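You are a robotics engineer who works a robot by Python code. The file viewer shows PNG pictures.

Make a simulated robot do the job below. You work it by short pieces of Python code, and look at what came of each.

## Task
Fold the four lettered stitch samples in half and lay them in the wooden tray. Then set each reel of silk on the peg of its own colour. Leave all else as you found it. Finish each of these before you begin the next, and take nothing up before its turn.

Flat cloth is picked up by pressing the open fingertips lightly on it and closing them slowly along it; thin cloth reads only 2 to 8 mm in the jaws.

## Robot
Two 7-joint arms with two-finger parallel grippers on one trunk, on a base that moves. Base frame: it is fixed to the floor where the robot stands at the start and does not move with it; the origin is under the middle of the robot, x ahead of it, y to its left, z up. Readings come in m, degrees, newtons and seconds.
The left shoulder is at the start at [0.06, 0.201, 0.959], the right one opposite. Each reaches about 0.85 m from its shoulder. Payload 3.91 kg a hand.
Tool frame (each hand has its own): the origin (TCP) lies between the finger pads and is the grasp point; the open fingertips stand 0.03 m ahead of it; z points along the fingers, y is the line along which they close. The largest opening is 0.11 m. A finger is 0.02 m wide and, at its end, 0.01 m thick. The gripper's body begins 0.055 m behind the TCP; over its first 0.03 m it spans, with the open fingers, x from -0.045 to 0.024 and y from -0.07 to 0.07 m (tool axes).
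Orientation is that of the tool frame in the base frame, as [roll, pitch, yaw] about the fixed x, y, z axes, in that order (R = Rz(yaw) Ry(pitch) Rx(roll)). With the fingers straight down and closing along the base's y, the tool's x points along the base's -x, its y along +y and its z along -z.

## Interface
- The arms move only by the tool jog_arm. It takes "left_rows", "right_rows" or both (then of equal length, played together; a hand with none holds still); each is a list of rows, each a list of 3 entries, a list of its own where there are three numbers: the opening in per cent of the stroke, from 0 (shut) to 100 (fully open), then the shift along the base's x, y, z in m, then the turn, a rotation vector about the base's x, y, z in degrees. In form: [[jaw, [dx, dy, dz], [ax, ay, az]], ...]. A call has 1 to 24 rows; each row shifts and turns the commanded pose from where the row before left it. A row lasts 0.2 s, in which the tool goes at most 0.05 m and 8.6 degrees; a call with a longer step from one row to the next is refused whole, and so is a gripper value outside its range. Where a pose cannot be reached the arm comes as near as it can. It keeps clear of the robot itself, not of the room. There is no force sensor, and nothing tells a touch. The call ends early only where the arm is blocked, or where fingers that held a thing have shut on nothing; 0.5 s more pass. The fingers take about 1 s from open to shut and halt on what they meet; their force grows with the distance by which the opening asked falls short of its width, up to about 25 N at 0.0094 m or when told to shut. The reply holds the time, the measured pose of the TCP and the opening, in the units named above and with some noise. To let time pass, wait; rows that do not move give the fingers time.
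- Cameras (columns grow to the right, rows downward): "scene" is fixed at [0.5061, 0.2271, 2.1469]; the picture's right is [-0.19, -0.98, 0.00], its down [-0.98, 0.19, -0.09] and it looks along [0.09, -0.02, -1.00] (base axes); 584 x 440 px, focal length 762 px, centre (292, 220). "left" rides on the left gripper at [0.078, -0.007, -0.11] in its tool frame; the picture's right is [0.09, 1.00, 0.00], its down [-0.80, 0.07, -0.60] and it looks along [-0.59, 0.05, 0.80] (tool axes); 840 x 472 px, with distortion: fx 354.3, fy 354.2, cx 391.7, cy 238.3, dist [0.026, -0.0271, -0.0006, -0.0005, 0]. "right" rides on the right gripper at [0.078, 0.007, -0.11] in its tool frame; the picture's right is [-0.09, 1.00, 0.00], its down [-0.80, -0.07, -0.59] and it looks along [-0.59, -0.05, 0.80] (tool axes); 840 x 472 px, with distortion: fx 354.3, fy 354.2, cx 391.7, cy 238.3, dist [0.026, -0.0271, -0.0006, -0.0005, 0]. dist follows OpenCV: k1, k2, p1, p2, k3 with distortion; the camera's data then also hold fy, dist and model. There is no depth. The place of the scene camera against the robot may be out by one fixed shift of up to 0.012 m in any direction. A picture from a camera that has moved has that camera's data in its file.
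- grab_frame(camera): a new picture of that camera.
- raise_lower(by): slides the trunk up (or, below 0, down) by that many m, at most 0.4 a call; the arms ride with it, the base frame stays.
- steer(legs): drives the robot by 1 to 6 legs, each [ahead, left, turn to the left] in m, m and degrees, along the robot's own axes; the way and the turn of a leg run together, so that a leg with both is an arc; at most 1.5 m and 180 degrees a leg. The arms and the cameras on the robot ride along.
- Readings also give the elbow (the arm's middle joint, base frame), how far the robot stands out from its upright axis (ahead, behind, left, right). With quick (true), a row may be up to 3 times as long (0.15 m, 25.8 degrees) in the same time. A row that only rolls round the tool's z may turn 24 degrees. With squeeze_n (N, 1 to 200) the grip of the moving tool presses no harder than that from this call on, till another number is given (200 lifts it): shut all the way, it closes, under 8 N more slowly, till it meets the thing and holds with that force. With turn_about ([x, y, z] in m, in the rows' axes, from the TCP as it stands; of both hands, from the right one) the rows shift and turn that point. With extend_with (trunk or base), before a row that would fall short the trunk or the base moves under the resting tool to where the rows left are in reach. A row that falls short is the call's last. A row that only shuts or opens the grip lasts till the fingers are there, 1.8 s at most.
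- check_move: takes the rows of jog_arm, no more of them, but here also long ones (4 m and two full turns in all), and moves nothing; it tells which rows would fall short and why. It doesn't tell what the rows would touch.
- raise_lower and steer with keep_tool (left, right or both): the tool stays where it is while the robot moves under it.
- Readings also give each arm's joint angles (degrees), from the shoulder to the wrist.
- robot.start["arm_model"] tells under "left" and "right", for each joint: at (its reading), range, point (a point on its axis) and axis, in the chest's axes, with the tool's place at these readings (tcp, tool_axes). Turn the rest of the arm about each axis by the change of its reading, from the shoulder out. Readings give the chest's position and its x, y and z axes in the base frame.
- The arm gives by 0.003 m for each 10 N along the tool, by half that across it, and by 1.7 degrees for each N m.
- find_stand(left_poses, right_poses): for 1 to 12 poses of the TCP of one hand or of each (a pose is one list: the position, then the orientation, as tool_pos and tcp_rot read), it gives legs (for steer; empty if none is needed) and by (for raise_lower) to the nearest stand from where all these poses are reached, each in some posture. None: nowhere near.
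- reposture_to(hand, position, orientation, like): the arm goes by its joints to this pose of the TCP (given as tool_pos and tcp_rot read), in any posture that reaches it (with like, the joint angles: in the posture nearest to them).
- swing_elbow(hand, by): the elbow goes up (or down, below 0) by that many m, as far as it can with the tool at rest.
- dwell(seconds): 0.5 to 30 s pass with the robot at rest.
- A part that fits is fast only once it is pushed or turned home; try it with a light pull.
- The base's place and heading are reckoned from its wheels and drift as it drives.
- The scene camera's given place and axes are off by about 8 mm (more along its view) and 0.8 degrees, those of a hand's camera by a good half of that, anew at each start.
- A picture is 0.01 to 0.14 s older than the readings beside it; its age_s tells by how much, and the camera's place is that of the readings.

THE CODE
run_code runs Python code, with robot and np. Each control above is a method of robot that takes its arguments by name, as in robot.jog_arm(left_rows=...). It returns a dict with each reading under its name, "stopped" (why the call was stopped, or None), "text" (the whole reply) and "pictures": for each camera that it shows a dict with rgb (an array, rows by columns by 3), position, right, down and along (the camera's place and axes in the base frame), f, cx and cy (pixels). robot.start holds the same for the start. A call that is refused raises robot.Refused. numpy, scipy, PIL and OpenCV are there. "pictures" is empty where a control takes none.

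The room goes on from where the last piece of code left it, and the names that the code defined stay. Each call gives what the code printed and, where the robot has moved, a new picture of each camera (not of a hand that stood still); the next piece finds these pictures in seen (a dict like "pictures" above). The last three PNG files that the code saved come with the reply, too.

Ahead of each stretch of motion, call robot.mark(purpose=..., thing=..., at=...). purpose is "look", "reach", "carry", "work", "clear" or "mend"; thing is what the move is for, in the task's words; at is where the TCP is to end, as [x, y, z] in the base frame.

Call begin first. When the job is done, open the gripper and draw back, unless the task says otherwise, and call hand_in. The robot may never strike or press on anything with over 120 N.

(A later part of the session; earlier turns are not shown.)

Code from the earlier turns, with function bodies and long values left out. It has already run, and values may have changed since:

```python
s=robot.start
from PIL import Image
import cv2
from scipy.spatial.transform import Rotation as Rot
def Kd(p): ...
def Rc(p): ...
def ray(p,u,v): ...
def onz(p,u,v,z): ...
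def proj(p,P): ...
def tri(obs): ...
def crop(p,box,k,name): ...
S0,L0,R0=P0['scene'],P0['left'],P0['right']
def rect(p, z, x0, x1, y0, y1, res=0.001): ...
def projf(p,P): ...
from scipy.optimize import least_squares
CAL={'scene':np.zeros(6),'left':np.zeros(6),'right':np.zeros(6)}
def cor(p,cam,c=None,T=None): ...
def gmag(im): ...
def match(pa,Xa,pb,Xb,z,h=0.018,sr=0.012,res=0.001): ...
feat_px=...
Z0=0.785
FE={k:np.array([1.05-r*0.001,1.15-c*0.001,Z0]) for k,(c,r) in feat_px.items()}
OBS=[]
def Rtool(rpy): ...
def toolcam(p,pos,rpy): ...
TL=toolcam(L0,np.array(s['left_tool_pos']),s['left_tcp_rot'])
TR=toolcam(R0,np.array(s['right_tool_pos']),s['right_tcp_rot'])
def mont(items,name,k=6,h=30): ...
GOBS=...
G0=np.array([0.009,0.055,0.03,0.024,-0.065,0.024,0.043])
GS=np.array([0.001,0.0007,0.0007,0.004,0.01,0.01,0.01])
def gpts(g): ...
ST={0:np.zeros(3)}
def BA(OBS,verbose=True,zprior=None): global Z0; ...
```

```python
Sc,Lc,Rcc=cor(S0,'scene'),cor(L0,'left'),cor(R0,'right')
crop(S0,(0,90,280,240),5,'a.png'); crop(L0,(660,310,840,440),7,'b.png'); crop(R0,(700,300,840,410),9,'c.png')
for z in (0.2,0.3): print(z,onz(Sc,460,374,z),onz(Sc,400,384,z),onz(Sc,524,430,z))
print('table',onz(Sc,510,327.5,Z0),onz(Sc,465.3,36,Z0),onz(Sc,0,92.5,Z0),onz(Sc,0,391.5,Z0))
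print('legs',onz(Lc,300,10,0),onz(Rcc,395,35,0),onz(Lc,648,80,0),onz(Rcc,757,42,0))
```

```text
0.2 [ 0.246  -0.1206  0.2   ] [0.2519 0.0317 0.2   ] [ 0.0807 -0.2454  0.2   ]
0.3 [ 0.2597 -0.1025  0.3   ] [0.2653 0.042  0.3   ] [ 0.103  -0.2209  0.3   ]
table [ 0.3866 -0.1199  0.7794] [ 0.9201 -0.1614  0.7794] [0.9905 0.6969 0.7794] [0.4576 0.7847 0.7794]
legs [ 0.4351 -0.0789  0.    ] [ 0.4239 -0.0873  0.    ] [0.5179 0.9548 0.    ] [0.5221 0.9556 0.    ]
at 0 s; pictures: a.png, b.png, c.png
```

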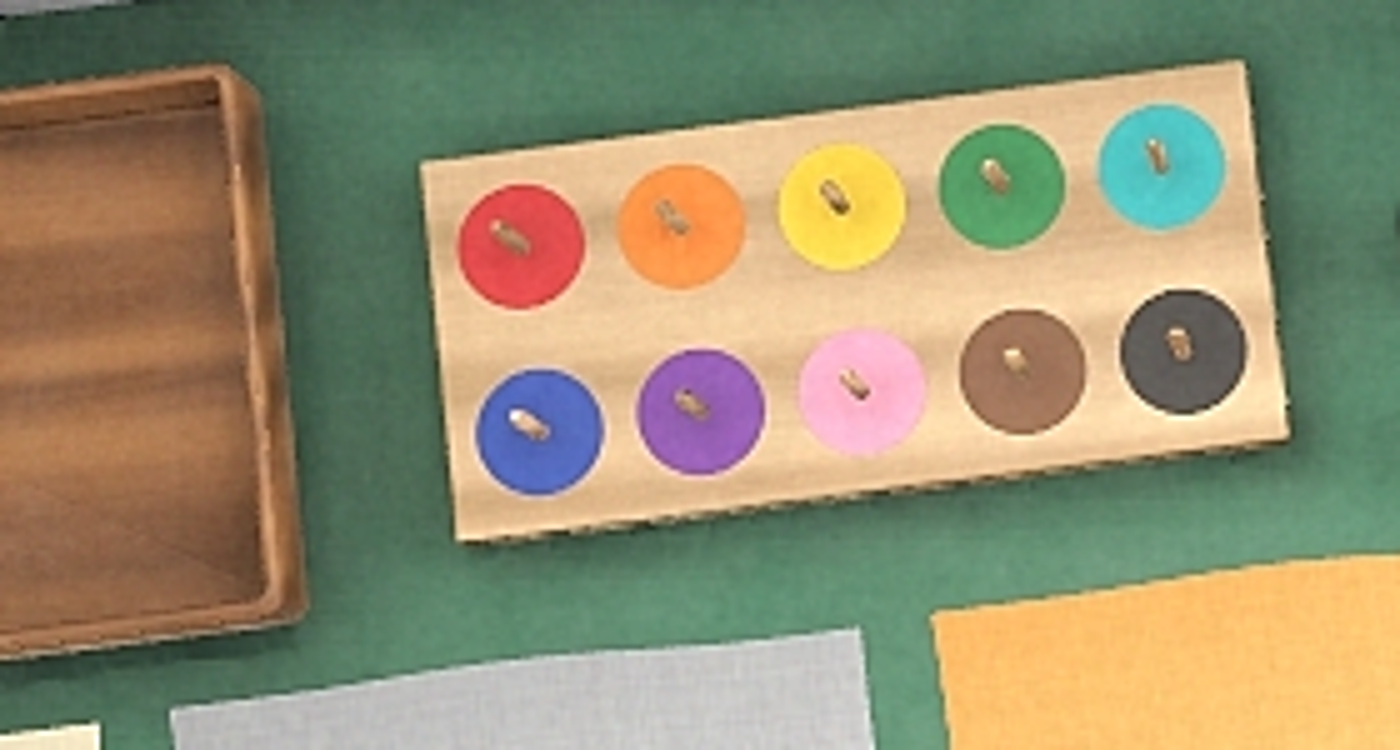

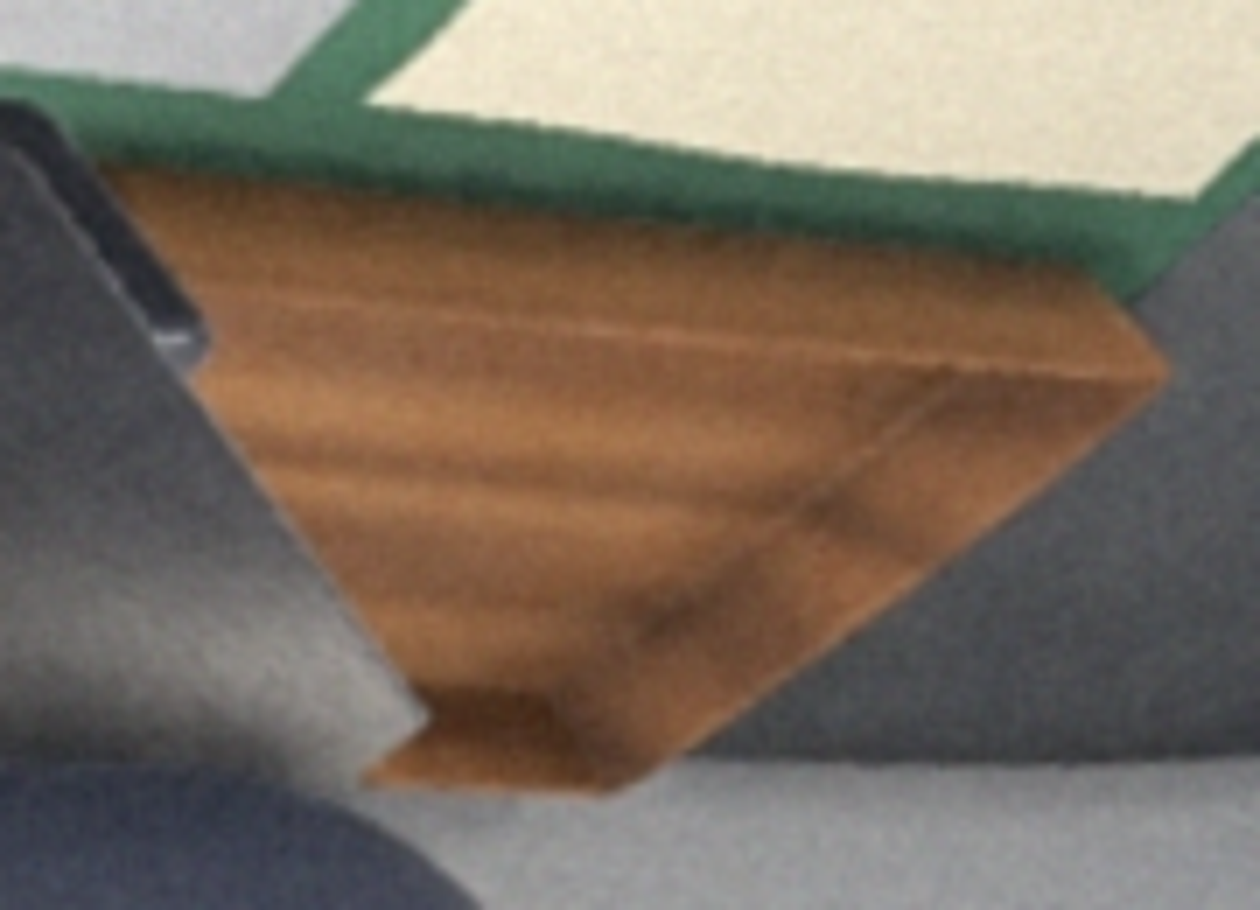

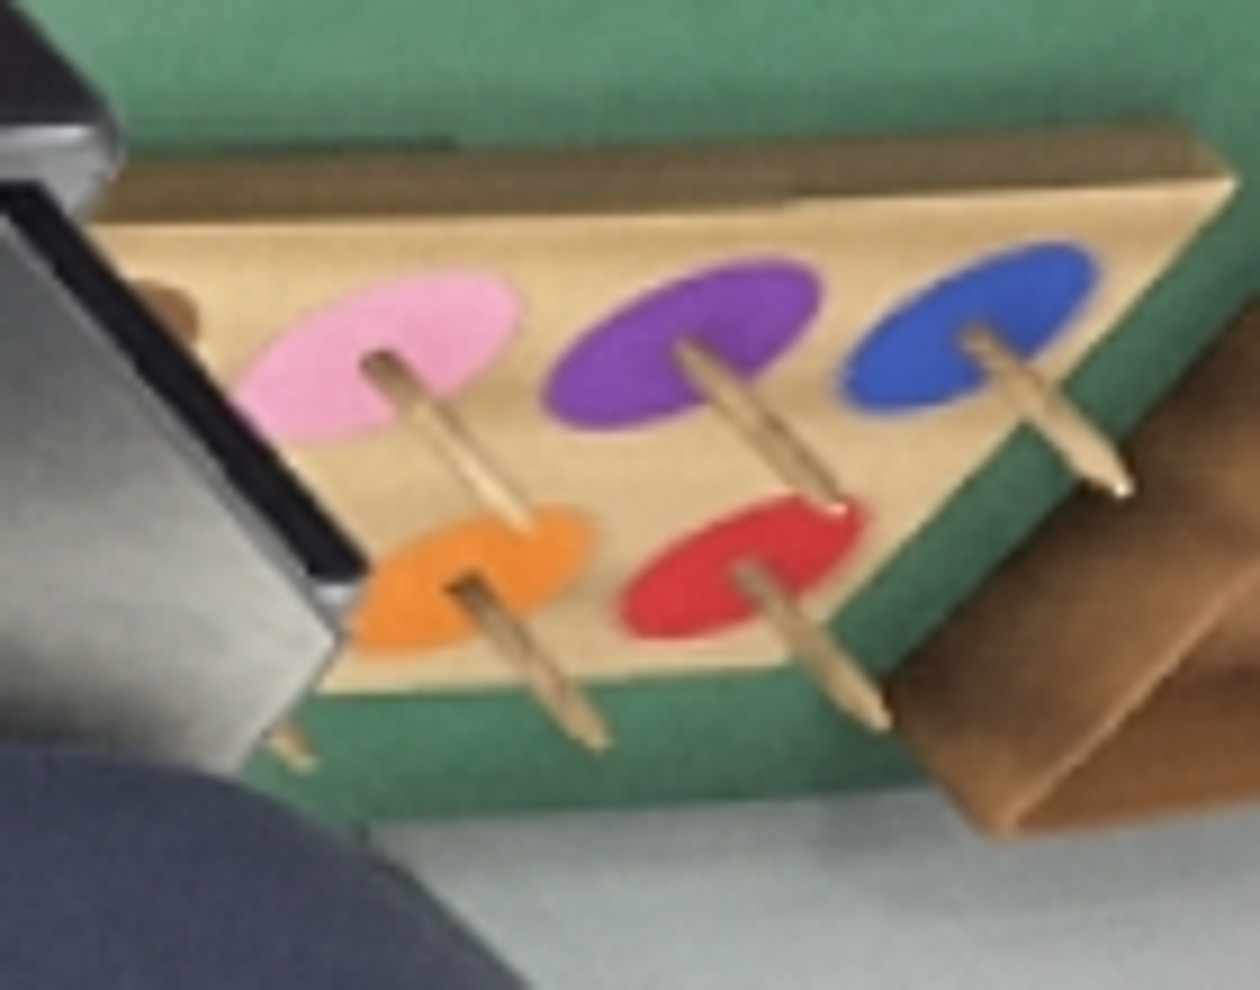

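```python
def cp(box,k,x,y): return box[0]+(x+.5)/k-.5, box[1]+(y+.5)/k-.5
a=lambda x,y:(Sc,*cp((0,90),5,x,y)); b=lambda x,y:(Lc,*cp((660,310),7,x,y)); c=lambda x,y:(Rcc,*cp((700,300),9,x,y))
TH=np.radians(-4.56); U=np.array([np.cos(TH),np.sin(TH),0]); V=np.array([-np.sin(TH),np.cos(TH),0]); EZ=np.array([0,0,1.])
O=np.array([0.3866,-0.1199,0])
def tb(P): P=np.array(P); return np.array([(P-O)@U,(P-O)@V,P[2]])
def wd(u,v,z): return O+u*U+v*V+z*EZ
X,e=tri([a(228,68),c(1000,835)]); print('tray far right top',X,tb(X),e); zr=X[2]
print('far right bottom',tb(onz(*c(890,690),Z0)),tb(onz(*a(262,100),Z0)))
print('near right top',tb(onz(*a(278,612),zr)),'bottom',tb(onz(*a(305,620),Z0)))
print('near left top',tb(onz(*b(1172,378),zr)),'bottom',tb(onz(*b(1080,268),Z0)))
print('far left top',tb(onz(*b(620,797),zr)))
print('near edge',tb(onz(*b(230,290),zr)),tb(onz(*b(130,168),Z0)))
print('cream fl',tb(onz(*b(1197,200),Z0)))
for n,A,B in [('blue disc',a(540,431),c(968,328)),('blue tip',a(517,416),c(1124,490)),('red disc',a(521,246),c(742,567)),('red tip',a(497,228),c(882,723)),('pink',a(862,391),c(378,357)),('pinktip',a(845,374),c(527,527)),('board',a(457,541),c(1238,180))]:
    X,e=tri([A,B]); print(n,X,tb(X),e)
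for k in FE:
    if '_' in k: print(k,tb(FE[k]))
print('table far',tb(onz(Sc,465.3,36,Z0)),tb(onz(Sc,0,92.5,Z0)),tb(onz(Sc,0,391.5,Z0)))
print('robot',tb([0,0,0]))
```

```text
tray far right top [0.9415 0.6094 0.8147] [0.4951 0.7711 0.8147] [0.0011, 0.0011]
far right bottom [0.4954 0.7765 0.7794] [0.4931 0.77   0.7794]
near right top [0.299  0.7705 0.8147] bottom [0.3003 0.7719 0.7794]
near left top [0.2995 1.0839 0.8147] bottom [0.3009 1.0905 0.7794]
far left top [0.4922 1.0842 0.8147]
near edge [0.2985 0.8077 0.8147] [0.3009 0.8097 0.7794]
cream fl [0.2738 1.1036 0.7794]
blue disc [0.7946 0.5269 0.7948] [0.3553 0.6772 0.7948] [0.0001, 0.0001]
blue tip [0.7939 0.5259 0.8309] [0.3547 0.6761 0.8309] [0.0001, 0.0001]
red disc [0.8624 0.5216 0.7951] [0.4233 0.6772 0.7951] [0.0, 0.0]
red tip [0.8616 0.5211 0.8296] [0.4225 0.6768 0.8296] [0.0002, 0.0002]
pink [0.7852 0.4109 0.7954] [0.3552 0.5608 0.7954] [0.0002, 0.0002]
pinktip [0.7856 0.4109 0.8299] [0.3555 0.5608 0.8299] [0.0001, 0.0001]
board [0.762  0.5629 0.7943] [0.3199 0.7105 0.7943] [0.0004, 0.0004]
red_nr [0.0234 0.0219 0.7794]
red_fr [0.2718 0.0196 0.7794]
red_fl [0.2747 0.2698 0.7794]
yel_fr [0.2729 0.2958 0.7794]
yel_fl [0.2739 0.5469 0.7794]
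yel_nl [0.0228 0.5484 0.7794]
yel_nr [0.0231 0.2986 0.7794]
gry_nr [0.022  0.5745 0.7794]
gry_fr [0.2732 0.5721 0.7794]
gry_fl [0.2732 0.8234 0.7794]
gry_nl [0.0234 0.8254 0.7794]
crm_fr [0.2727 0.8483 0.7794]
table far [0.5351 0.001  0.7794] [0.5371 0.8622 0.7794] [-0.0011  0.9074  0.7794]
robot [-0.3949  0.0888  0.    ]
at 0 s; pictures: none, as the robot has not moved
```

```python
from scipy.interpolate import PchipInterpolator
AM=s['arm_model']
def fk(hand,q):
    m=AM[hand]; R=np.eye(3); t=np.zeros(3); pts=[]
    for i in range(7):
        ax=np.array(m['axis'][i]);ax=ax/np.linalg.norm(ax); pt=np.array(m['point'][i]); pts.append(R@pt+t)
        Ri=Rot.from_rotvec(ax*np.radians(q[i]-m['at'][i])).as_matrix()
        t=t+R@(pt-Ri@pt); R=R@Ri
    return R@np.array(m['tcp'])+t, R@np.array(m['tool_axes']).T, np.array(pts)
def ik(hand,P,R,base,q0=None,zc=0.9583):
    # base=(x,y,heading deg)
    Z=Rot.from_euler('z',base[2],degrees=True).as_matrix()
    p=Z.T@(P-np.array([base[0],base[1],zc])); Rr=Z.T@R
    q0=np.array(AM[hand]['at'] if q0 is None else q0); rg=np.array(AM[hand]['range'])
    def f(q):
        a,B,_=fk(hand,q); return np.r_[(a-p)*1000,np.degrees(Rot.from_matrix(B@Rr.T).as_rotvec())*3,(q-q0)*0.01]
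    r=least_squares(f,np.clip(q0,rg[:,0]+3,rg[:,1]-3),bounds=(rg[:,0]+2,rg[:,1]-2))
    return r.x.round(0),round(float(np.linalg.norm(r.fun[:6])),1)
RD=Rtool([180,0,180])
def Rz(d): return Rot.from_euler('z',d,degrees=True).as_matrix()
def Rax(ax,d): return Rot.from_rotvec(np.array(ax)*np.radians(d)).as_matrix()
THd=np.degrees(TH)
def Rcloth(hand,tilt=0): # tilt>0: fingers point away from the robot
    return Rax(V,-tilt)@Rz(THd+(-90 if hand=='left' else 90))@RD
print(Rcloth('left',30)[:,2])
for bu,bv in [(-0.30,0.80),(-0.30,0.87),(-0.33,0.87)]:
    B=(*wd(bu,bv,0)[:2],THd); print('stand',bu,bv)
    for n,u,v,z,t in [('tray hi',0.45,0.928,0.96,25),('tray land',0.45,0.928,0.91,25),('tray end',0.34,0.928,0.82,30),('cream',0.148,0.974,0.81,0),('grey',0.148,0.698,0.81,0),('yel',0.148,0.422,0.81,0)]:
        print(' ',n,ik('left',wd(u,v+0.1,z),Rcloth('left',t),B),ik('right',wd(u,v-0.1,z),Rcloth('right',t),B))
LAST=s
CMD={h:[np.array(s[h+'_tool_pos']),RD.copy(),100.] for h in('left','right')}
def mkrows(h,way,n=None,vmax=0.042,wmax=7.8,ease=True):
    # way: list of (pos,R,jaw); smooth path through them from the commanded pose
    W=[tuple(CMD[h])]+[(np.array(w[0],float),w[1],float(w[2])) for w in way]
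    R0_=W[0][1]; 
    rv=np.array([Rot.from_matrix(w[1]@R0_.T).as_rotvec() for w in W]); ps=np.array([w[0] for w in W]); js=np.array([w[2] for w in W])
    d=np.maximum(np.linalg.norm(np.diff(ps,axis=0),axis=1)/vmax,np.degrees(np.linalg.norm(np.diff(rv,axis=0),axis=1))/wmax); d=np.maximum(d,0.3)
    t=np.r_[0,np.cumsum(d)]; f=PchipInterpolator(t/t[-1],np.c_[ps,rv,js])
    N=n or max(2,int(np.ceil(t[-1]))+(1 if ease else 0))
    while True:
        w=np.ones(N)
        if ease and N>=4: w[0]=0.5;w[-1]=0.35;w[-2]=0.75
        Y=f(np.clip(np.r_[0,np.cumsum(w)/w.sum()],0,1)); rows=[]
        for i in range(N):
            dr=np.degrees((Rot.from_rotvec(Y[i+1,3:6])*Rot.from_rotvec(Y[i,3:6]).inv()).as_rotvec())
            rows.append([float(np.clip(Y[i+1,6],0,100)),(Y[i+1,:3]-Y[i,:3]).tolist(),dr.tolist()])
        if n or all(np.linalg.norm(r[1])<0.049 and np.linalg.norm(r[2])<8.5 for r in rows): return rows
        N+=1
def plan(left=None,right=None,n=None,**k):
    W={h:w for h,w in(('left',left),('right',right)) if w}
    N=n or max(len(mkrows(h,w,**k)) for h,w in W.items())
    return {h+'_rows':mkrows(h,w,n=N,**k) for h,w in W.items()}
def show(r,hands=('left','right')):
    for h in hands:
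        p=np.array(r[h+'_tool_pos']); e=np.degrees(Rot.from_matrix(Rtool(r[h+'_tcp_rot'])@CMD[h][1].T).as_rotvec())
        print(' ',h,p,'err mm',((p-CMD[h][0])*1000).round(1),'deg',e.round(1),'gap',r[h+'_finger_gap'],'q',r[h+'_joint angles'])
    print('  t',r['time'],'stopped',r['stopped'],'base',r['robot x, y, heading'])
def run(rows,quiet=False,**k):
    global LAST
    N=len(next(iter(rows.values())))
    for i in range(0,N,24):
        part={a:b[i:i+24] for a,b in rows.items()}
        r=robot.jog_arm(**part,**k); LAST=r
        for a,b in part.items():
            h=a[:-5]
            for j,dp,dr in b:
                CMD[h][0]=CMD[h][0]+dp; CMD[h][1]=Rot.from_rotvec(np.radians(dr)).as_matrix()@CMD[h][1]; CMD[h][2]=j
        if r['stopped']: print(r['text']); break
    if not quiet: show(r,[a[:-5] for a in rows])
    return r
rows=plan(left=[(wd(0.149,0.246,0.86),Rcloth('left'),55)],right=[(wd(0.148,0.046,0.86),Rcloth('right'),55)])
print(len(rows['left_rows'])); print(robot.check_move(**rows)['text'])
```

```text
[ 0.4984 -0.0398 -0.866 ]
stand -0.3 0.8
  tray hi (array([ -1.,  61.,  10.,  26., -31.,  71., -86.]), 0.0) (array([-25.,  80.,  -3.,   4., -25.,  77., -69.]), 15.4)
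  tray land (array([  1.,  61.,  12.,  35., -34.,  62., -82.]), 0.0) (array([-23.,  84.,  -1.,   4., -26.,  75., -68.]), 7.6)
  tray end (array([  9.,  45.,  12.,  85., -56.,  30., -54.]), 0.0) (array([-22.,  61.,   6.,  70., -57.,  42., -29.]), 0.0)
  cream (array([ 19.,  30.,  15., 104., -37.,  50., -71.]), 0.0) (array([-23.,  57.,  20.,  85., -39.,  60., -29.]), 0.0)
  grey (array([-15.,  49.,  20.,  94., -40.,  56., -33.]), 0.0) (array([ 10.,  34.,  17., 106., -39.,  51., -58.]), 0.0)
  yel (array([-46.,  84.,  14.,  35., -28.,  79., -31.]), 0.0) (array([  41.,   33.,   14.,   85.,  -30.,   57., -105.]), 0.0)
stand -0.3 0.87
  tray hi (array([ -8.,  63.,   9.,  25., -32.,  71., -79.]), 0.0) (array([-19.,  77.,   0.,   4., -26.,  80., -75.]), 2.1)
  tray land (array([ -5.,  63.,  11.,  34., -35.,  63., -76.]), 0.0) (array([-17.,  74.,   6.,  20., -33.,  69., -70.]), 0.0)
  tray end (array([ -1.,  48.,   9.,  84., -59.,  31., -43.]), 0.0) (array([-15.,  55.,   7.,  78., -60.,  37., -32.]), 0.0)
  cream (array([ 10.,  33.,  17., 106., -39.,  51., -59.]), 0.0) (array([-15.,  50.,  20.,  94., -40.,  57., -33.]), 0.0)
  grey (array([-23.,  56.,  20.,  85., -38.,  60., -29.]), 0.0) (array([ 18.,  31.,  15., 104., -37.,  50., -71.]), 0.0)
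  yel (array([-54., 100.,   7.,   4., -19.,  89., -35.]), 16.7) (array([  47.,   37.,   15.,   73.,  -29.,   62., -114.]), 0.0)
stand -0.33 0.87
  tray hi (array([ -9.,  74.,   2.,   4., -24.,  77., -85.]), 8.7) (array([-19.,  78.,  -3.,   4., -23.,  74., -75.]), 20.2)
  tray land (array([ -8.,  78.,   2.,   4., -24.,  75., -85.]), 0.7) (array([-17.,  82.,  -1.,   4., -25.,  72., -75.]), 12.5)
  tray end (array([  0.,  52.,  10.,  76., -55.,  34., -49.]), 0.0) (array([-14.,  59.,   8.,  69., -56.,  39., -38.]), 0.0)
  cream (array([ 10.,  37.,  17.,  99., -39.,  54., -61.]), 0.0) (array([-14.,  52.,  19.,  87., -39.,  59., -37.]), 0.0)
  grey (array([-22.,  59.,  19.,  79., -37.,  62., -33.]), 0.0) (array([ 18.,  34.,  16.,  98., -37.,  54., -71.]), 0.0)
  yel (array([-52.,  99.,   7.,   4., -19.,  86., -37.]), 28.1) (array([  45.,   41.,   16.,   65.,  -30.,   66., -113.]), 0.0)
14
every row is in reach
at 0 s; pictures: scene
```

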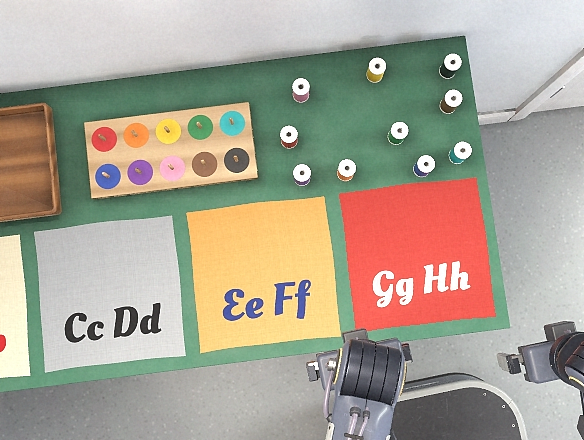

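```python
robot.mark(purpose='reach',thing='red stitch sample Gg Hh',at=wd(0.149,0.246,0.808).tolist())
r=run(rows); print(r['text'])
```

```text
left [0.5533 0.114  0.8606] err mm [-1.4  0.5  0.6] deg [ 0.   0.2 -0. ] gap 0.0621 q [-4.6, 46.3, 15.2, 76.5, -32.8, 68.0, -63.6]
  right [ 0.5378 -0.0862  0.8607] err mm [ 0.  -0.4  0.7] deg [-0.1 -0.1  0.1] gap 0.0621 q [-8.5, 45.8, 14.0, 79.4, -32.1, 66.2, -50.7]
  t 4.0 stopped None base [-0.0013, -0.0002, 0.1]
time: 4.0
left_tool_pos: [0.5533, 0.114, 0.8606]
left_tcp_rot: [-179.8, 0.0, 85.4]
left_finger_gap: 0.0621
left_joint angles: [-4.6, 46.3, 15.2, 76.5, -32.8, 68.0, -63.6]
left_elbow: [0.304, 0.263, 1.184]
right_tool_pos: [0.5378, -0.0862, 0.8607]
right_tcp_rot: [-179.9, -0.1, -94.5]
right_finger_gap: 0.0621
right_joint angles: [-8.5, 45.8, 14.0, 79.4, -32.1, 66.2, -50.7]
right_elbow: [0.3, -0.249, 1.192]
left joints allow a turn about the tool's z of: [120.0, -290.0]
right joints allow a turn about the tool's z of: [280.0, -130.0]
trunk travel left (down, up): [-0.403, 0.187]
robot x, y, heading: [-0.0013, -0.0002, 0.1]
stands out: [0.61, 0.29, 0.34, 0.32]
chest position: [0.0024, 0.0001, 0.9583]
chest axes: [[1.0, 0.0, -0.0025], [0.0, 1.0, -0.0001], [0.0025, 0.0001, 1.0]]
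at 4 s; pictures: scene, right, left
```

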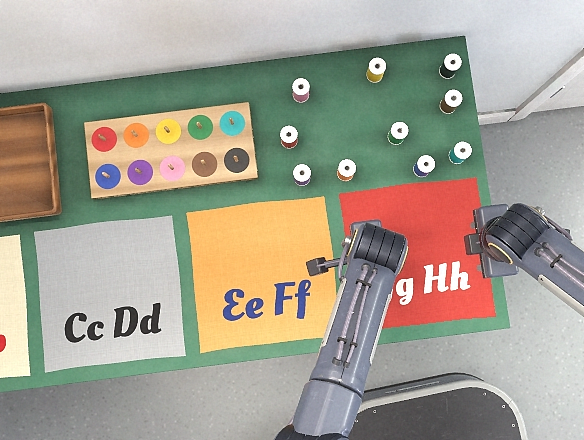

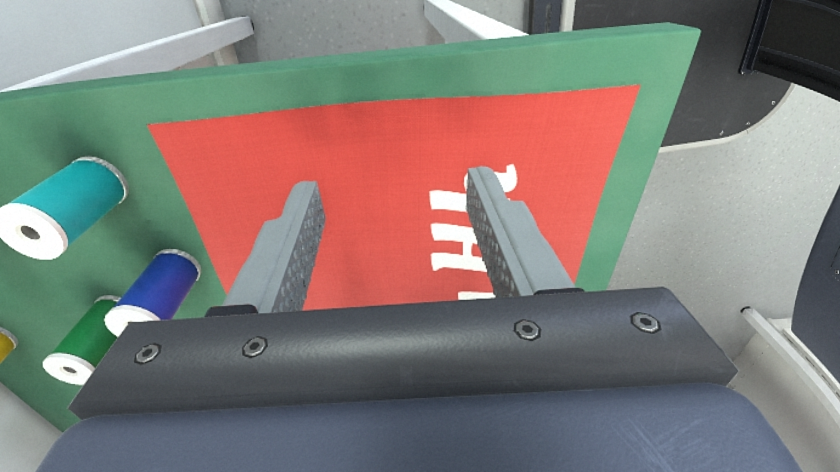

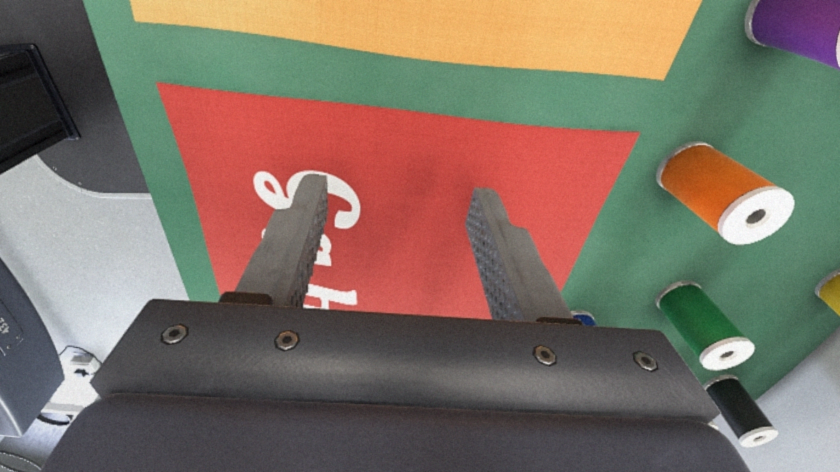

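```python
L1,R1=seen['left'],seen['right']
FE['red_nl']=onz(Lc,370,98,Z0)
OBS.append(('red_nl','left',L0,np.array([370.3,98.]),0))
Y,sc=match(Lc,FE['red_nl'],Rcc,FE['red_nl'],Z0); print(Y-FE['red_nl'],sc); OBS.append(('red_nl','right',R0,projf(Rcc,Y)[0][0],0))
def addobs(k,cam,p,ref,st=0,h=0.012,sr=0.008,thr=0.8):
    pc=cor(p,cam,T=ST.get(st) if st else None)
    Y,sc=match(ref,FE[k],pc,FE[k],Z0,h=h,sr=sr)
    if Y is not None:
        print(k,cam,((Y-FE[k])[:2]*1000).round(1),round(sc,2))
        if sc>thr: OBS.append((k,cam,p,projf(pc,Y)[0][0],st))
for k in ['red_nl','red_fl','yel_nr','yel_fr','G']: addobs(k,'left',L1,Lc)
for k in ['red_nr','red_fr']: addobs(k,'right',R1,Sc if k=='red_fr' else Rcc)
BA(OBS)
Sc,Lc,Rcc=cor(S0,'scene'),cor(L0,'left'),cor(R0,'right')
for k in FE:
    if k[:3]=='red': print(k,tb(FE[k]))
A=rect(cor(L1,'left'),Z0,0.35,0.75,-0.16,0.24,0.0005);B=rect(cor(R1,'right'),Z0,0.35,0.75,-0.16,0.24,0.0005)
Image.fromarray(np.hstack([A,B])).save('a.png')
```

```text
[0.0008 0.0009 0.    ] 0.9952511191368103
red_nl left [0.7 0.3] 0.98
red_fl left [2.2 0. ] 0.94
yel_fr left [2.4 0.4] 0.95
G left [ 2.5 -0.1] 0.32
red_nr right [-0.2  0.9] 0.99
red_fr right [2.7 0.9] 0.96
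scene [-5.3544 -1.8992  6.8121] [ 0.5213 -0.6056  0.6199] sd [6.4987 7.6284 3.8612] [0.3206 0.2752 0.1046]
left [-2.9062 -4.7349  1.2199] [-0.3827  0.0441 -0.1783] sd [0.3492 0.56   1.2187] [0.1343 0.1108 0.0821]
right [-1.8524 -1.353   5.4756] [0.0016 0.344  0.2319] sd [0.2167 0.5538 1.2048] [0.1372 0.0885 0.082 ]
z 0.7802271787918992 0.0010899119808395403 g [ 0.0094  0.0557  0.0296  0.0225 -0.0636  0.0254  0.0462]
[('scene', 0, 25, np.float64(0.07)), ('left', 0, 21, np.float64(0.1)), ('right', 0, 11, np.float64(0.1)), ('left', 0, 3, np.float64(0.05)), ('right', 0, 2, np.float64(0.1)), ('left', 'grip', np.float64(0.36)), ('right', 'grip', np.float64(0.37))]
{0: array([0., 0., 0.])}
red_nr [0.0243 0.0224 0.7802]
red_fr [0.2727 0.0202 0.7802]
red_fl [0.2753 0.2699 0.7802]
red_nl [0.0244 0.2727 0.7802]
at 4 s; pictures: a.png
```

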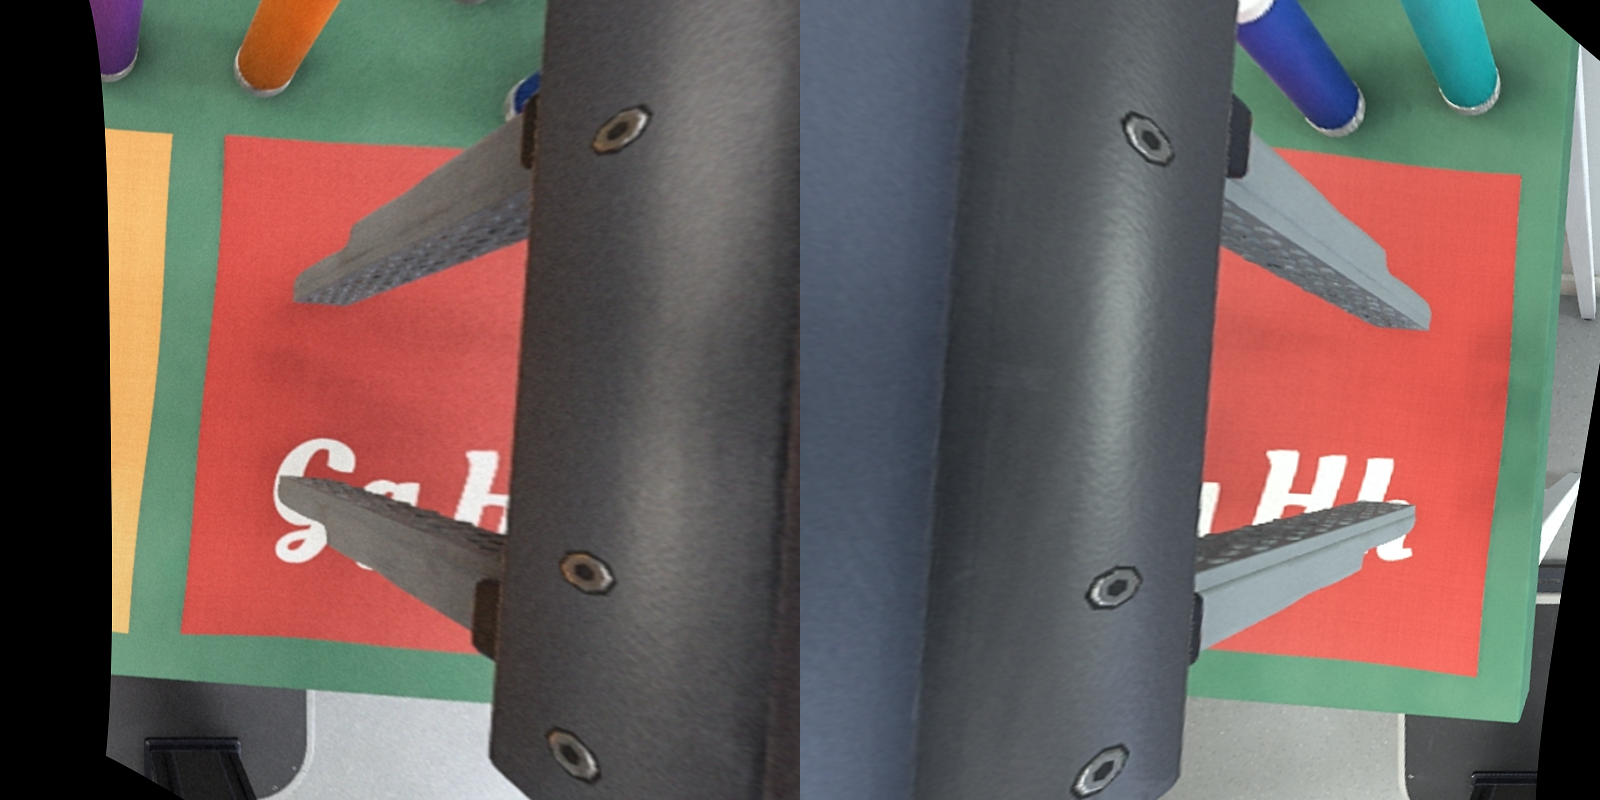

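```python
def mv(left=None,right=None,n=None,quiet=False,vmax=0.042,**k): return run(plan(left,right,n=n,vmax=vmax),quiet=quiet,**k)
def steps(targets,fr,jaw=None):
    # straight line to the targets {hand:pos}, with given fractions per row
    rows={}
    for h,P in targets.items():
        d=np.array(P)-CMD[h][0]; rows[h+'_rows']=[[CMD[h][2] if jaw is None else jaw,(d*f).tolist(),[0,0,0]] for f in np.array(fr)/np.sum(fr)]
    return rows
r=run(steps({'left':wd(0.151,0.246,0.8078),'right':wd(0.1485,0.046,0.8078)},[18,18,9,4,2]))
```

```text
left [0.5557 0.1136 0.811 ] err mm [-1.   0.3  3.2] deg [0.  0.  0.1] gap 0.0583 q [-3.6, 50.8, 13.6, 78.0, -34.7, 61.7, -62.4]
  right [ 0.5374 -0.0858  0.812 ] err mm [-0.9  0.1  4.2] deg [-0.1 -0.1  0.2] gap 0.0604 q [-7.4, 50.0, 12.4, 81.4, -33.9, 59.9, -49.5]
  t 5.6 stopped None base [-0.0014, -0.0002, 0.1]
at 6 s; pictures: scene, right, left
```

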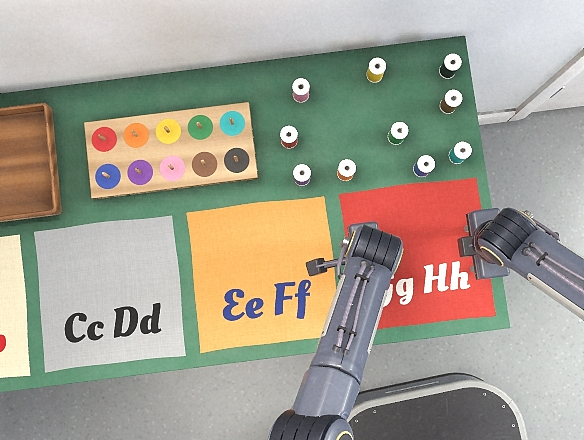

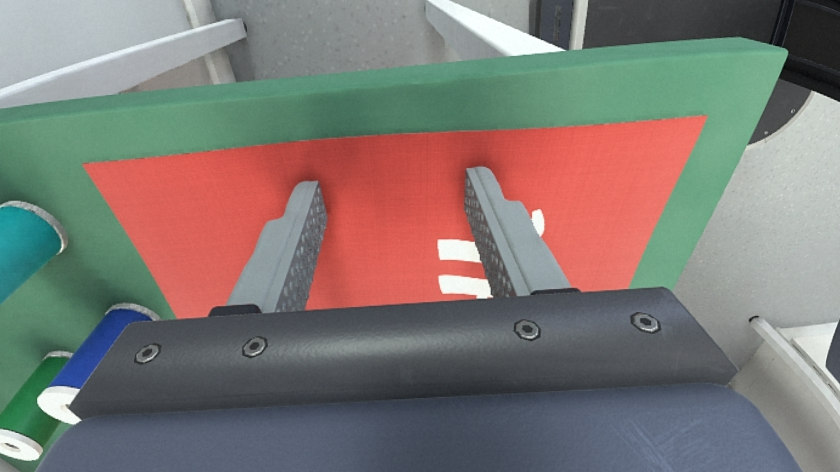

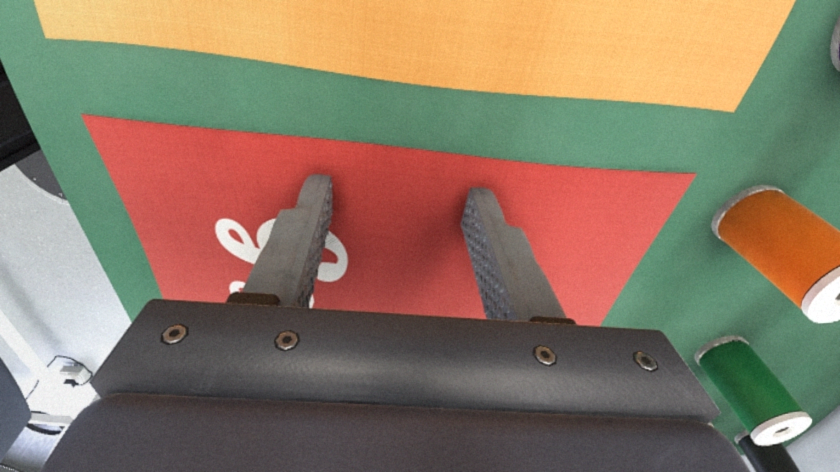

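```python
robot.mark(purpose='work',thing='pinch the middle line of the red stitch sample',at=CMD['left'][0].tolist())
js=[50,44,38,32,26,20,14,7,0,0]
def pinch(dl,dr):
    rows={h+'_rows':[[j,[0,0,d*(0.5 if i<2 else 0)],[0,0,0]] for i,j in enumerate(js)] for h,d in(('left',dl),('right',dr))}
    return run(rows)
r=pinch(0.001,0.002)
```

```text
left [0.5554 0.1138 0.811 ] err mm [-1.3  0.5  2.2] deg [ 0.2 -0.1  0.2] gap 0.0019 q [-3.7, 50.5, 13.4, 78.5, -34.8, 61.4, -62.1]
  right [ 0.5378 -0.0857  0.812 ] err mm [-0.5  0.2  2.2] deg [-0.2 -0.2  0.3] gap 0.0024 q [-7.6, 49.9, 12.3, 81.5, -34.0, 59.8, -49.5]
  t 15.3 stopped None base [-0.0013, -0.0002, 0.1]
at 15 s; pictures: scene, right, left
```

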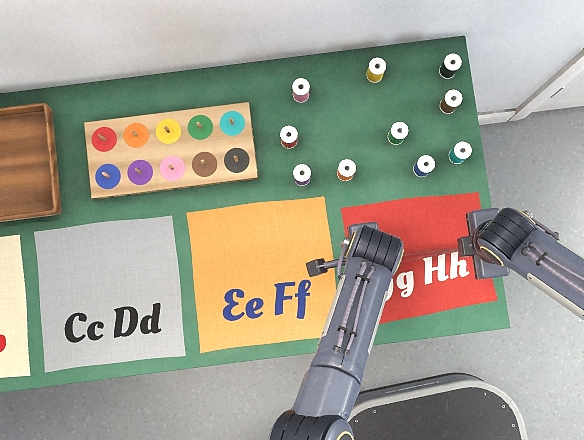

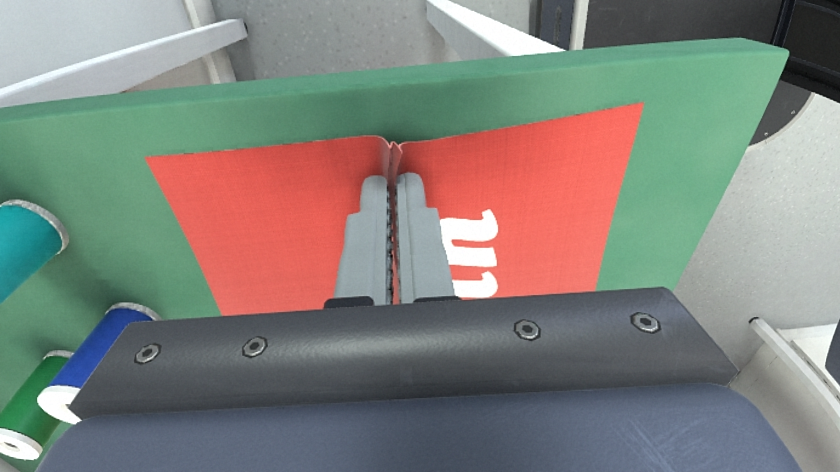

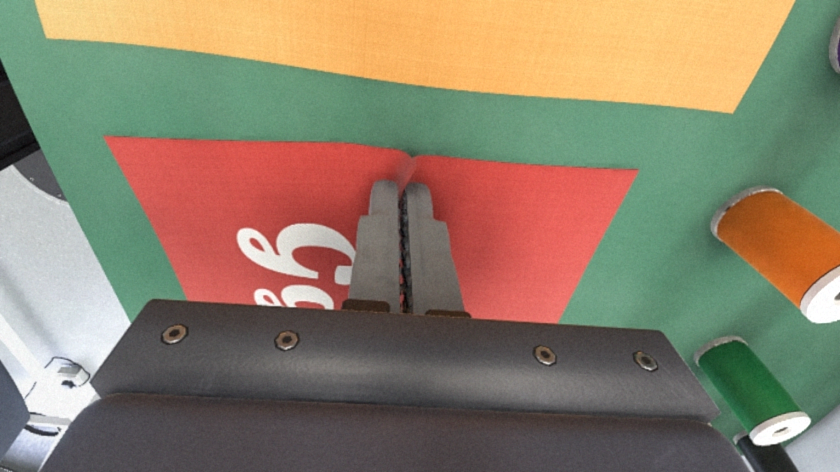

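```python
L2,R2=cor(seen['left'],'left'),cor(seen['right'],'right')
print('left near/far',tb(onz(L2,104,136,Z0)),tb(onz(L2,638,170,Z0)),'tcp',tb(r['left_tool_pos']))
print('right near/far',tb(onz(R2,643,102,Z0)),tb(onz(R2,145,157,Z0)),'tcp',tb(r['right_tool_pos']))
mont([(L2,402,190),(R2,394,180)],'a.png',k=5,h=70)
crop(seen['scene'],(320,170,520,340),5,'b.png')
```

```text
left near/far [0.0311 0.2641 0.7802] [0.2495 0.2698 0.7802] tcp [0.1497 0.2464 0.811 ]
right near/far [0.0515 0.0165 0.7802] [0.248  0.0218 0.7802] tcp [0.148  0.0461 0.812 ]
at 15 s; pictures: b.png
```

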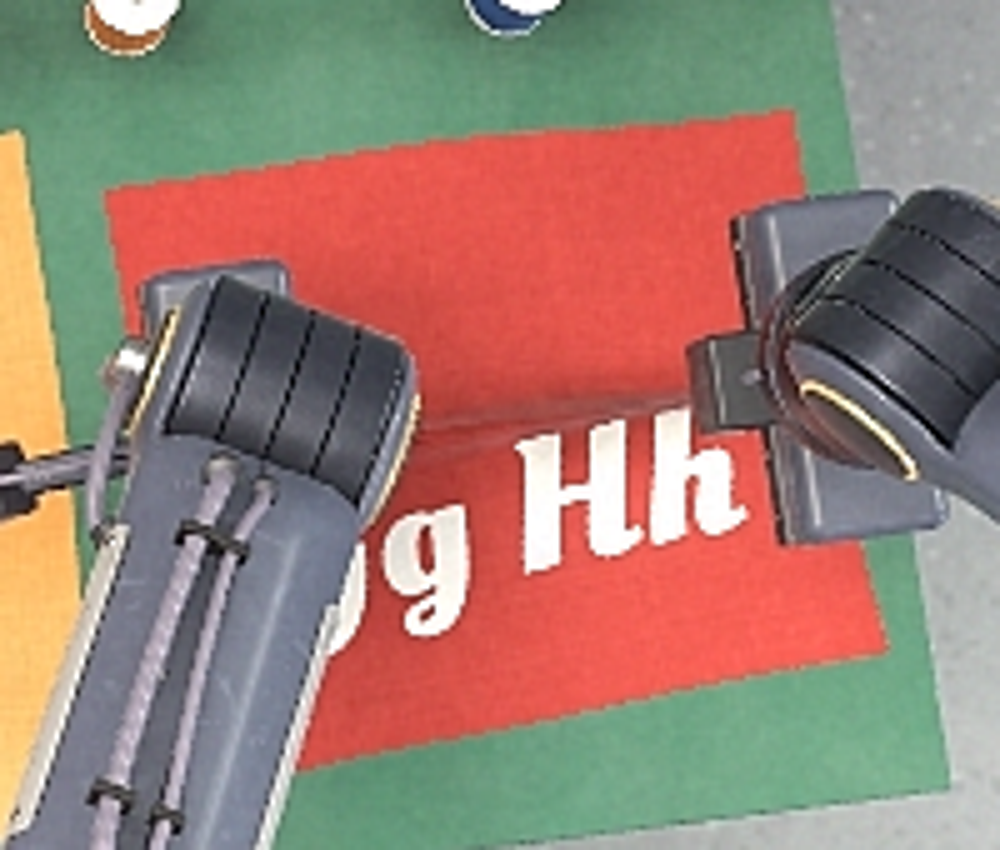

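```python
robot.mark(purpose='mend',thing='centre the left pinch on the red stitch sample',at=wd(0.141,0.246,0.817).tolist())
rows={'left_rows':[[0,[0,0,0.005],[0,0,0]],[15,[0,0,0.002],[0,0,0]],[34,(-0.003*U+0.001*EZ).tolist(),[0,0,0]],[34,(-0.004*U).tolist(),[0,0,0]],[34,(-0.002*U).tolist(),[0,0,0]]]}
r=run(rows)
L2=cor(robot.grab_frame(camera='left')['pictures']['left'],'left')
```

```text
left [0.546  0.1145 0.8183] err mm [-1.7  0.5  1.5] deg [0.2 0.1 0.2] gap 0.037 q [-3.9, 48.7, 13.6, 80.6, -34.5, 61.4, -61.5]
  t 16.7 stopped None base [-0.0013, -0.0002, 0.1]
at 17 s; pictures: scene, left
```

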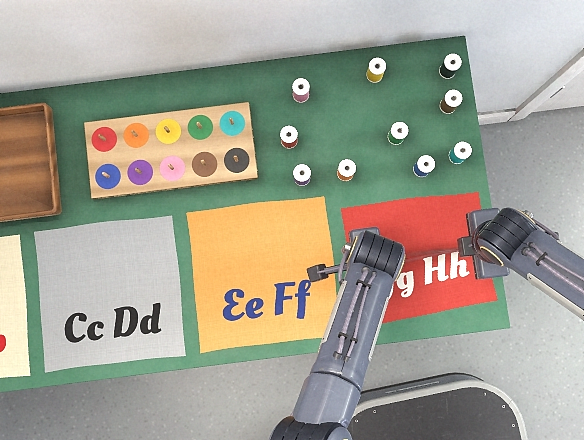

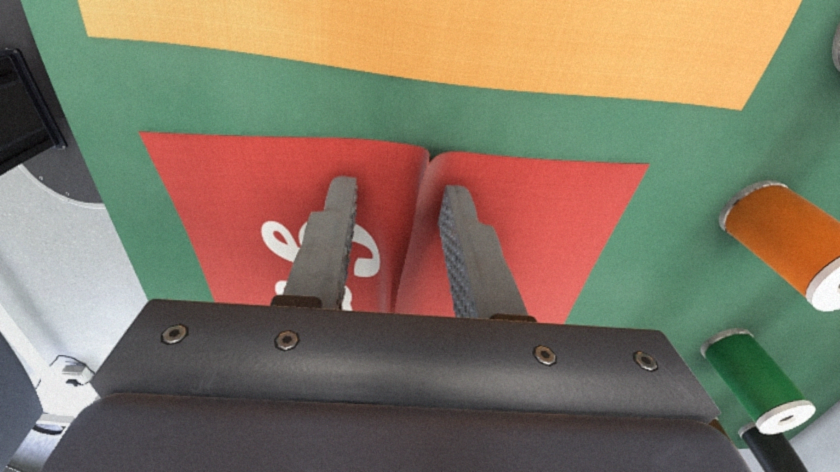

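```python
A,B=tb(onz(L2,140,131,Z0)),tb(onz(L2,649,164,Z0)); print(A,B,(A+B)/2,tb(r['left_tool_pos']))
um=(A[0]+B[0])/2
assert abs(um-0.14)<0.003
d=wd(um+0.0012,0.246,0.8080)-CMD['left'][0]
rows=[[34,(d*f).tolist(),[0,0,0]] for f in(0.55,0.3,0.15)]+[[j,[0,0,-0.0001],[0,0,0]] for j in(34,34,29,24,19,14,7,0,0,0)]
r=run({'left_rows':rows})
```

```text
[0.0312 0.2643 0.7802] [0.2488 0.2702 0.7802] [0.14   0.2672 0.7802] [0.1403 0.2463 0.8183]
  left [0.5453 0.1144 0.811 ] err mm [-1.6  0.3  4. ] deg [0.  0.  0.3] gap 0.0025 q [-3.6, 49.3, 13.4, 81.0, -34.7, 60.3, -61.3]
  t 20.6 stopped None base [-0.0013, -0.0002, 0.1]
at 21 s; pictures: scene, left
```

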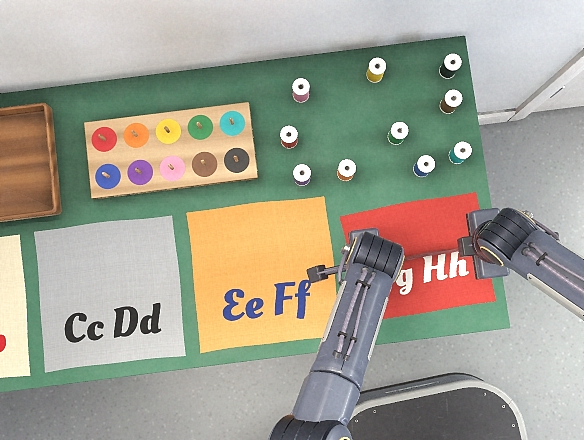

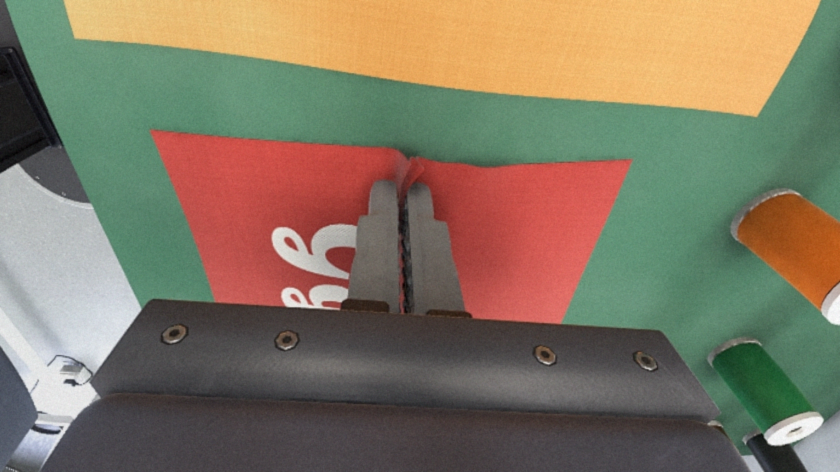

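```python
L2=cor(seen['left'],'left'); print(tb(onz(L2,151,130,Z0)),tb(onz(L2,633,160,Z0)),tb(r['left_tool_pos']))
robot.mark(purpose='work',thing='fold the red stitch sample by lifting its middle line',at=wd(0.149,0.246,0.97).tolist())
r=run(steps({'left':wd(0.149,0.246,0.86),'right':wd(0.1485,0.046,0.86)},[1,2,3,3,2]))
if r['left_finger_gap']>0.001 and r['right_finger_gap']>0.001:
    r=robot.raise_lower(by=0.11)
    for h in CMD: CMD[h][0]=CMD[h][0]+[0,0,0.11]
    show(r); print(r['chest position'])
```

```text
[0.0403 0.2679 0.7802] [0.2347 0.274  0.7802] [0.1396 0.2462 0.811 ]
  left [0.5529 0.1131 0.8609] err mm [-1.8 -0.4  0.9] deg [-0.1 -0.1  0.3] gap 0.0024 q [-4.9, 46.1, 14.8, 76.8, -32.6, 67.5, -63.3]
  right [ 0.5378 -0.0872  0.8603] err mm [-0.5 -1.3  0.3] deg [-0.1 -0.1  0.3] gap 0.0024 q [-8.5, 45.7, 13.7, 79.4, -31.9, 66.1, -51.1]
  t 22.8 stopped None base [-0.0013, -0.0002, 0.1]
  left [0.5532 0.1137 0.9701] err mm [-1.5  0.2  0.1] deg [-0.1 -0.1  0.3] gap 0.0024 q [-4.4, 46.2, 15.5, 76.9, -33.1, 67.5, -63.0]
  right [ 0.5376 -0.0871  0.9697] err mm [-0.7 -1.2 -0.3] deg [-0.1 -0.1  0.3] gap 0.0024 q [-8.2, 45.7, 14.2, 79.6, -32.3, 66.1, -50.8]
  t 24.7 stopped None base [-0.0013, -0.0002, 0.1]
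[0.0029, 0.0001, 1.0683]
at 25 s; pictures: scene, right, left
```

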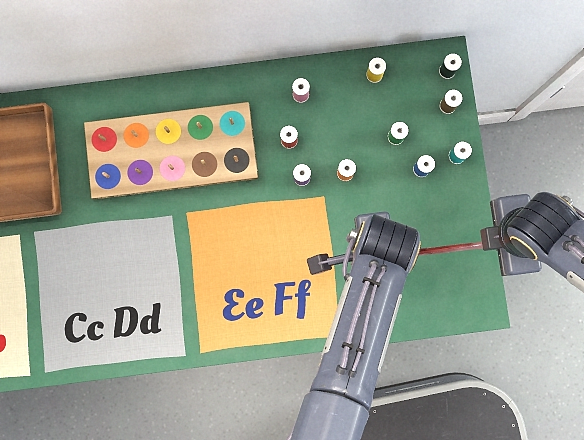

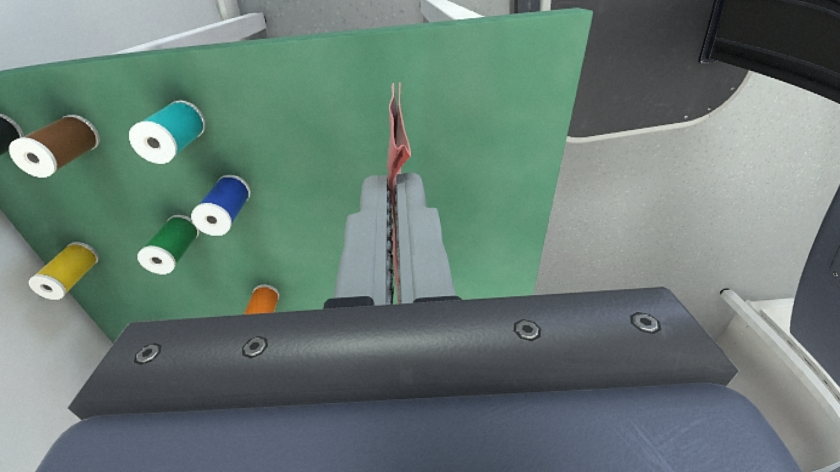

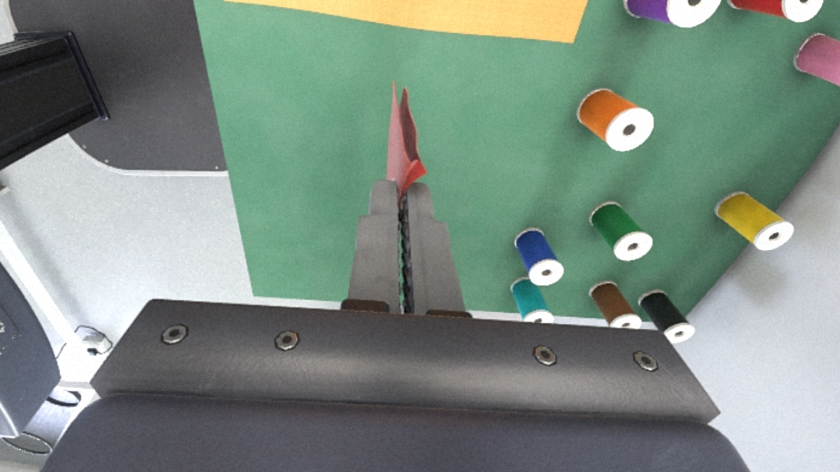

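```python
L3,R3,S3=seen['left'],seen['right'],seen['scene']
for z in (0.2,0.3): print(z,onz(cor(R3,'right'),703,60,z),onz(cor(R3,'right'),568,135,z),onz(cor(L3,'left'),108,118,z))
print(tri([(cor(R3,'right'),703,62),(cor(L3,'left'),75,30)]),tri([(cor(R3,'right'),703,62),(cor(L3,'left'),108,118)]))
for bu,bv in [(-0.29,0.80),(-0.29,0.85)]:
    B=(*wd(bu,bv,0)[:2],THd); print('stand',bu,bv)
    for n,u,v,z,t in [('tray hi',0.45,0.928,0.96,25),('tray hi',0.45,0.928,0.95,15),('tray land',0.45,0.928,0.91,25),('tray end',0.34,0.928,0.82,30),('cream',0.148,0.974,0.81,0),('grey',0.148,0.698,0.81,0),('yel',0.148,0.422,0.81,0)]:
        print(' ',n,ik('left',wd(u,v+0.1,z),Rcloth('left',t),B,zc=1.068),ik('right',wd(u,v-0.1,z),Rcloth('right',t),B,zc=1.068))
```

```text
0.2 [-0.1457  0.1005  0.2   ] [0.1361 0.2304 0.2   ] [-0.1422 -0.1063  0.2   ]
0.3 [-0.069   0.0705  0.3   ] [0.1807 0.1856 0.3   ] [-0.0633 -0.0719  0.3   ]
(array([-0.1056,  0.0905,  0.243 ]), [0.0067, 0.0067]) (array([0.109 , 0.0048, 0.5256]), [0.0044, 0.0044])
stand -0.29 0.8
  tray hi (array([  5.,  61.,  14.,  45., -38.,  53., -78.]), 0.0) (array([-22.,  82.,   4.,  18., -34.,  66., -63.]), 0.0)
  tray hi (array([  2.,  70.,  10.,  26., -30.,  71., -86.]), 0.0) (array([-21.,  89.,  -1.,   4., -23.,  77., -69.]), 15.6)
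  tray land (array([  7.,  65.,  14.,  47., -41.,  48., -76.]), 0.0) (array([-20.,  84.,   5.,  22., -36.,  60., -60.]), 0.0)
  tray end (array([  6.,  56.,   0.,  86., -72.,  15., -34.]), 0.0) (array([-22.,  72.,  -0.,  72., -66.,  30., -16.]), 0.0)
  cream (array([ 23.,  44.,  13., 106., -52.,  37., -59.]), 0.0) (array([-21.,  68.,  16.,  87., -47.,  47., -22.]), 0.0)
  grey (array([-14.,  62.,  15.,  96., -50.,  43., -25.]), 0.0) (array([ 13.,  48.,  12., 108., -54.,  37., -47.]), 0.0)
  yel (array([-44.,  93.,  14.,  39., -30.,  67., -28.]), 0.0) (array([ 48.,  45.,  17.,  87., -42.,  45., -98.]), 0.0)
stand -0.29 0.85
  tray hi (array([  0.,  63.,  13.,  45., -40.,  53., -72.]), 0.0) (array([-16.,  74.,   8.,  31., -38.,  60., -62.]), 0.0)
  tray hi (array([ -3.,  72.,   9.,  26., -31.,  71., -81.]), 0.0) (array([-17.,  87.,   1.,   4., -24.,  79., -73.]), 5.6)
  tray land (array([  2.,  66.,  12.,  47., -42.,  48., -70.]), 0.0) (array([-14.,  77.,   8.,  34., -40.,  55., -60.]), 0.0)
  tray end (array([ -1.,  58.,  -2.,  86., -75.,  16., -25.]), 0.0) (array([-18.,  68.,  -1.,  78., -70.,  26., -15.]), 0.0)
  cream (array([ 16.,  46.,  12., 108., -54.,  37., -50.]), 0.0) (array([-16.,  64.,  15.,  94., -49.,  44., -24.]), 0.0)
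  grey (array([-19.,  66.,  15.,  90., -47.,  46., -23.]), 0.0) (array([ 20.,  45.,  13., 107., -53.,  37., -55.]), 0.0)
  yel (array([-51., 109.,   7.,   4., -19.,  83., -35.]), 2.4) (array([  52.,   47.,   18.,   79.,  -39.,   49., -106.]), 0.0)
at 25 s; pictures: none, as the robot has not moved
```

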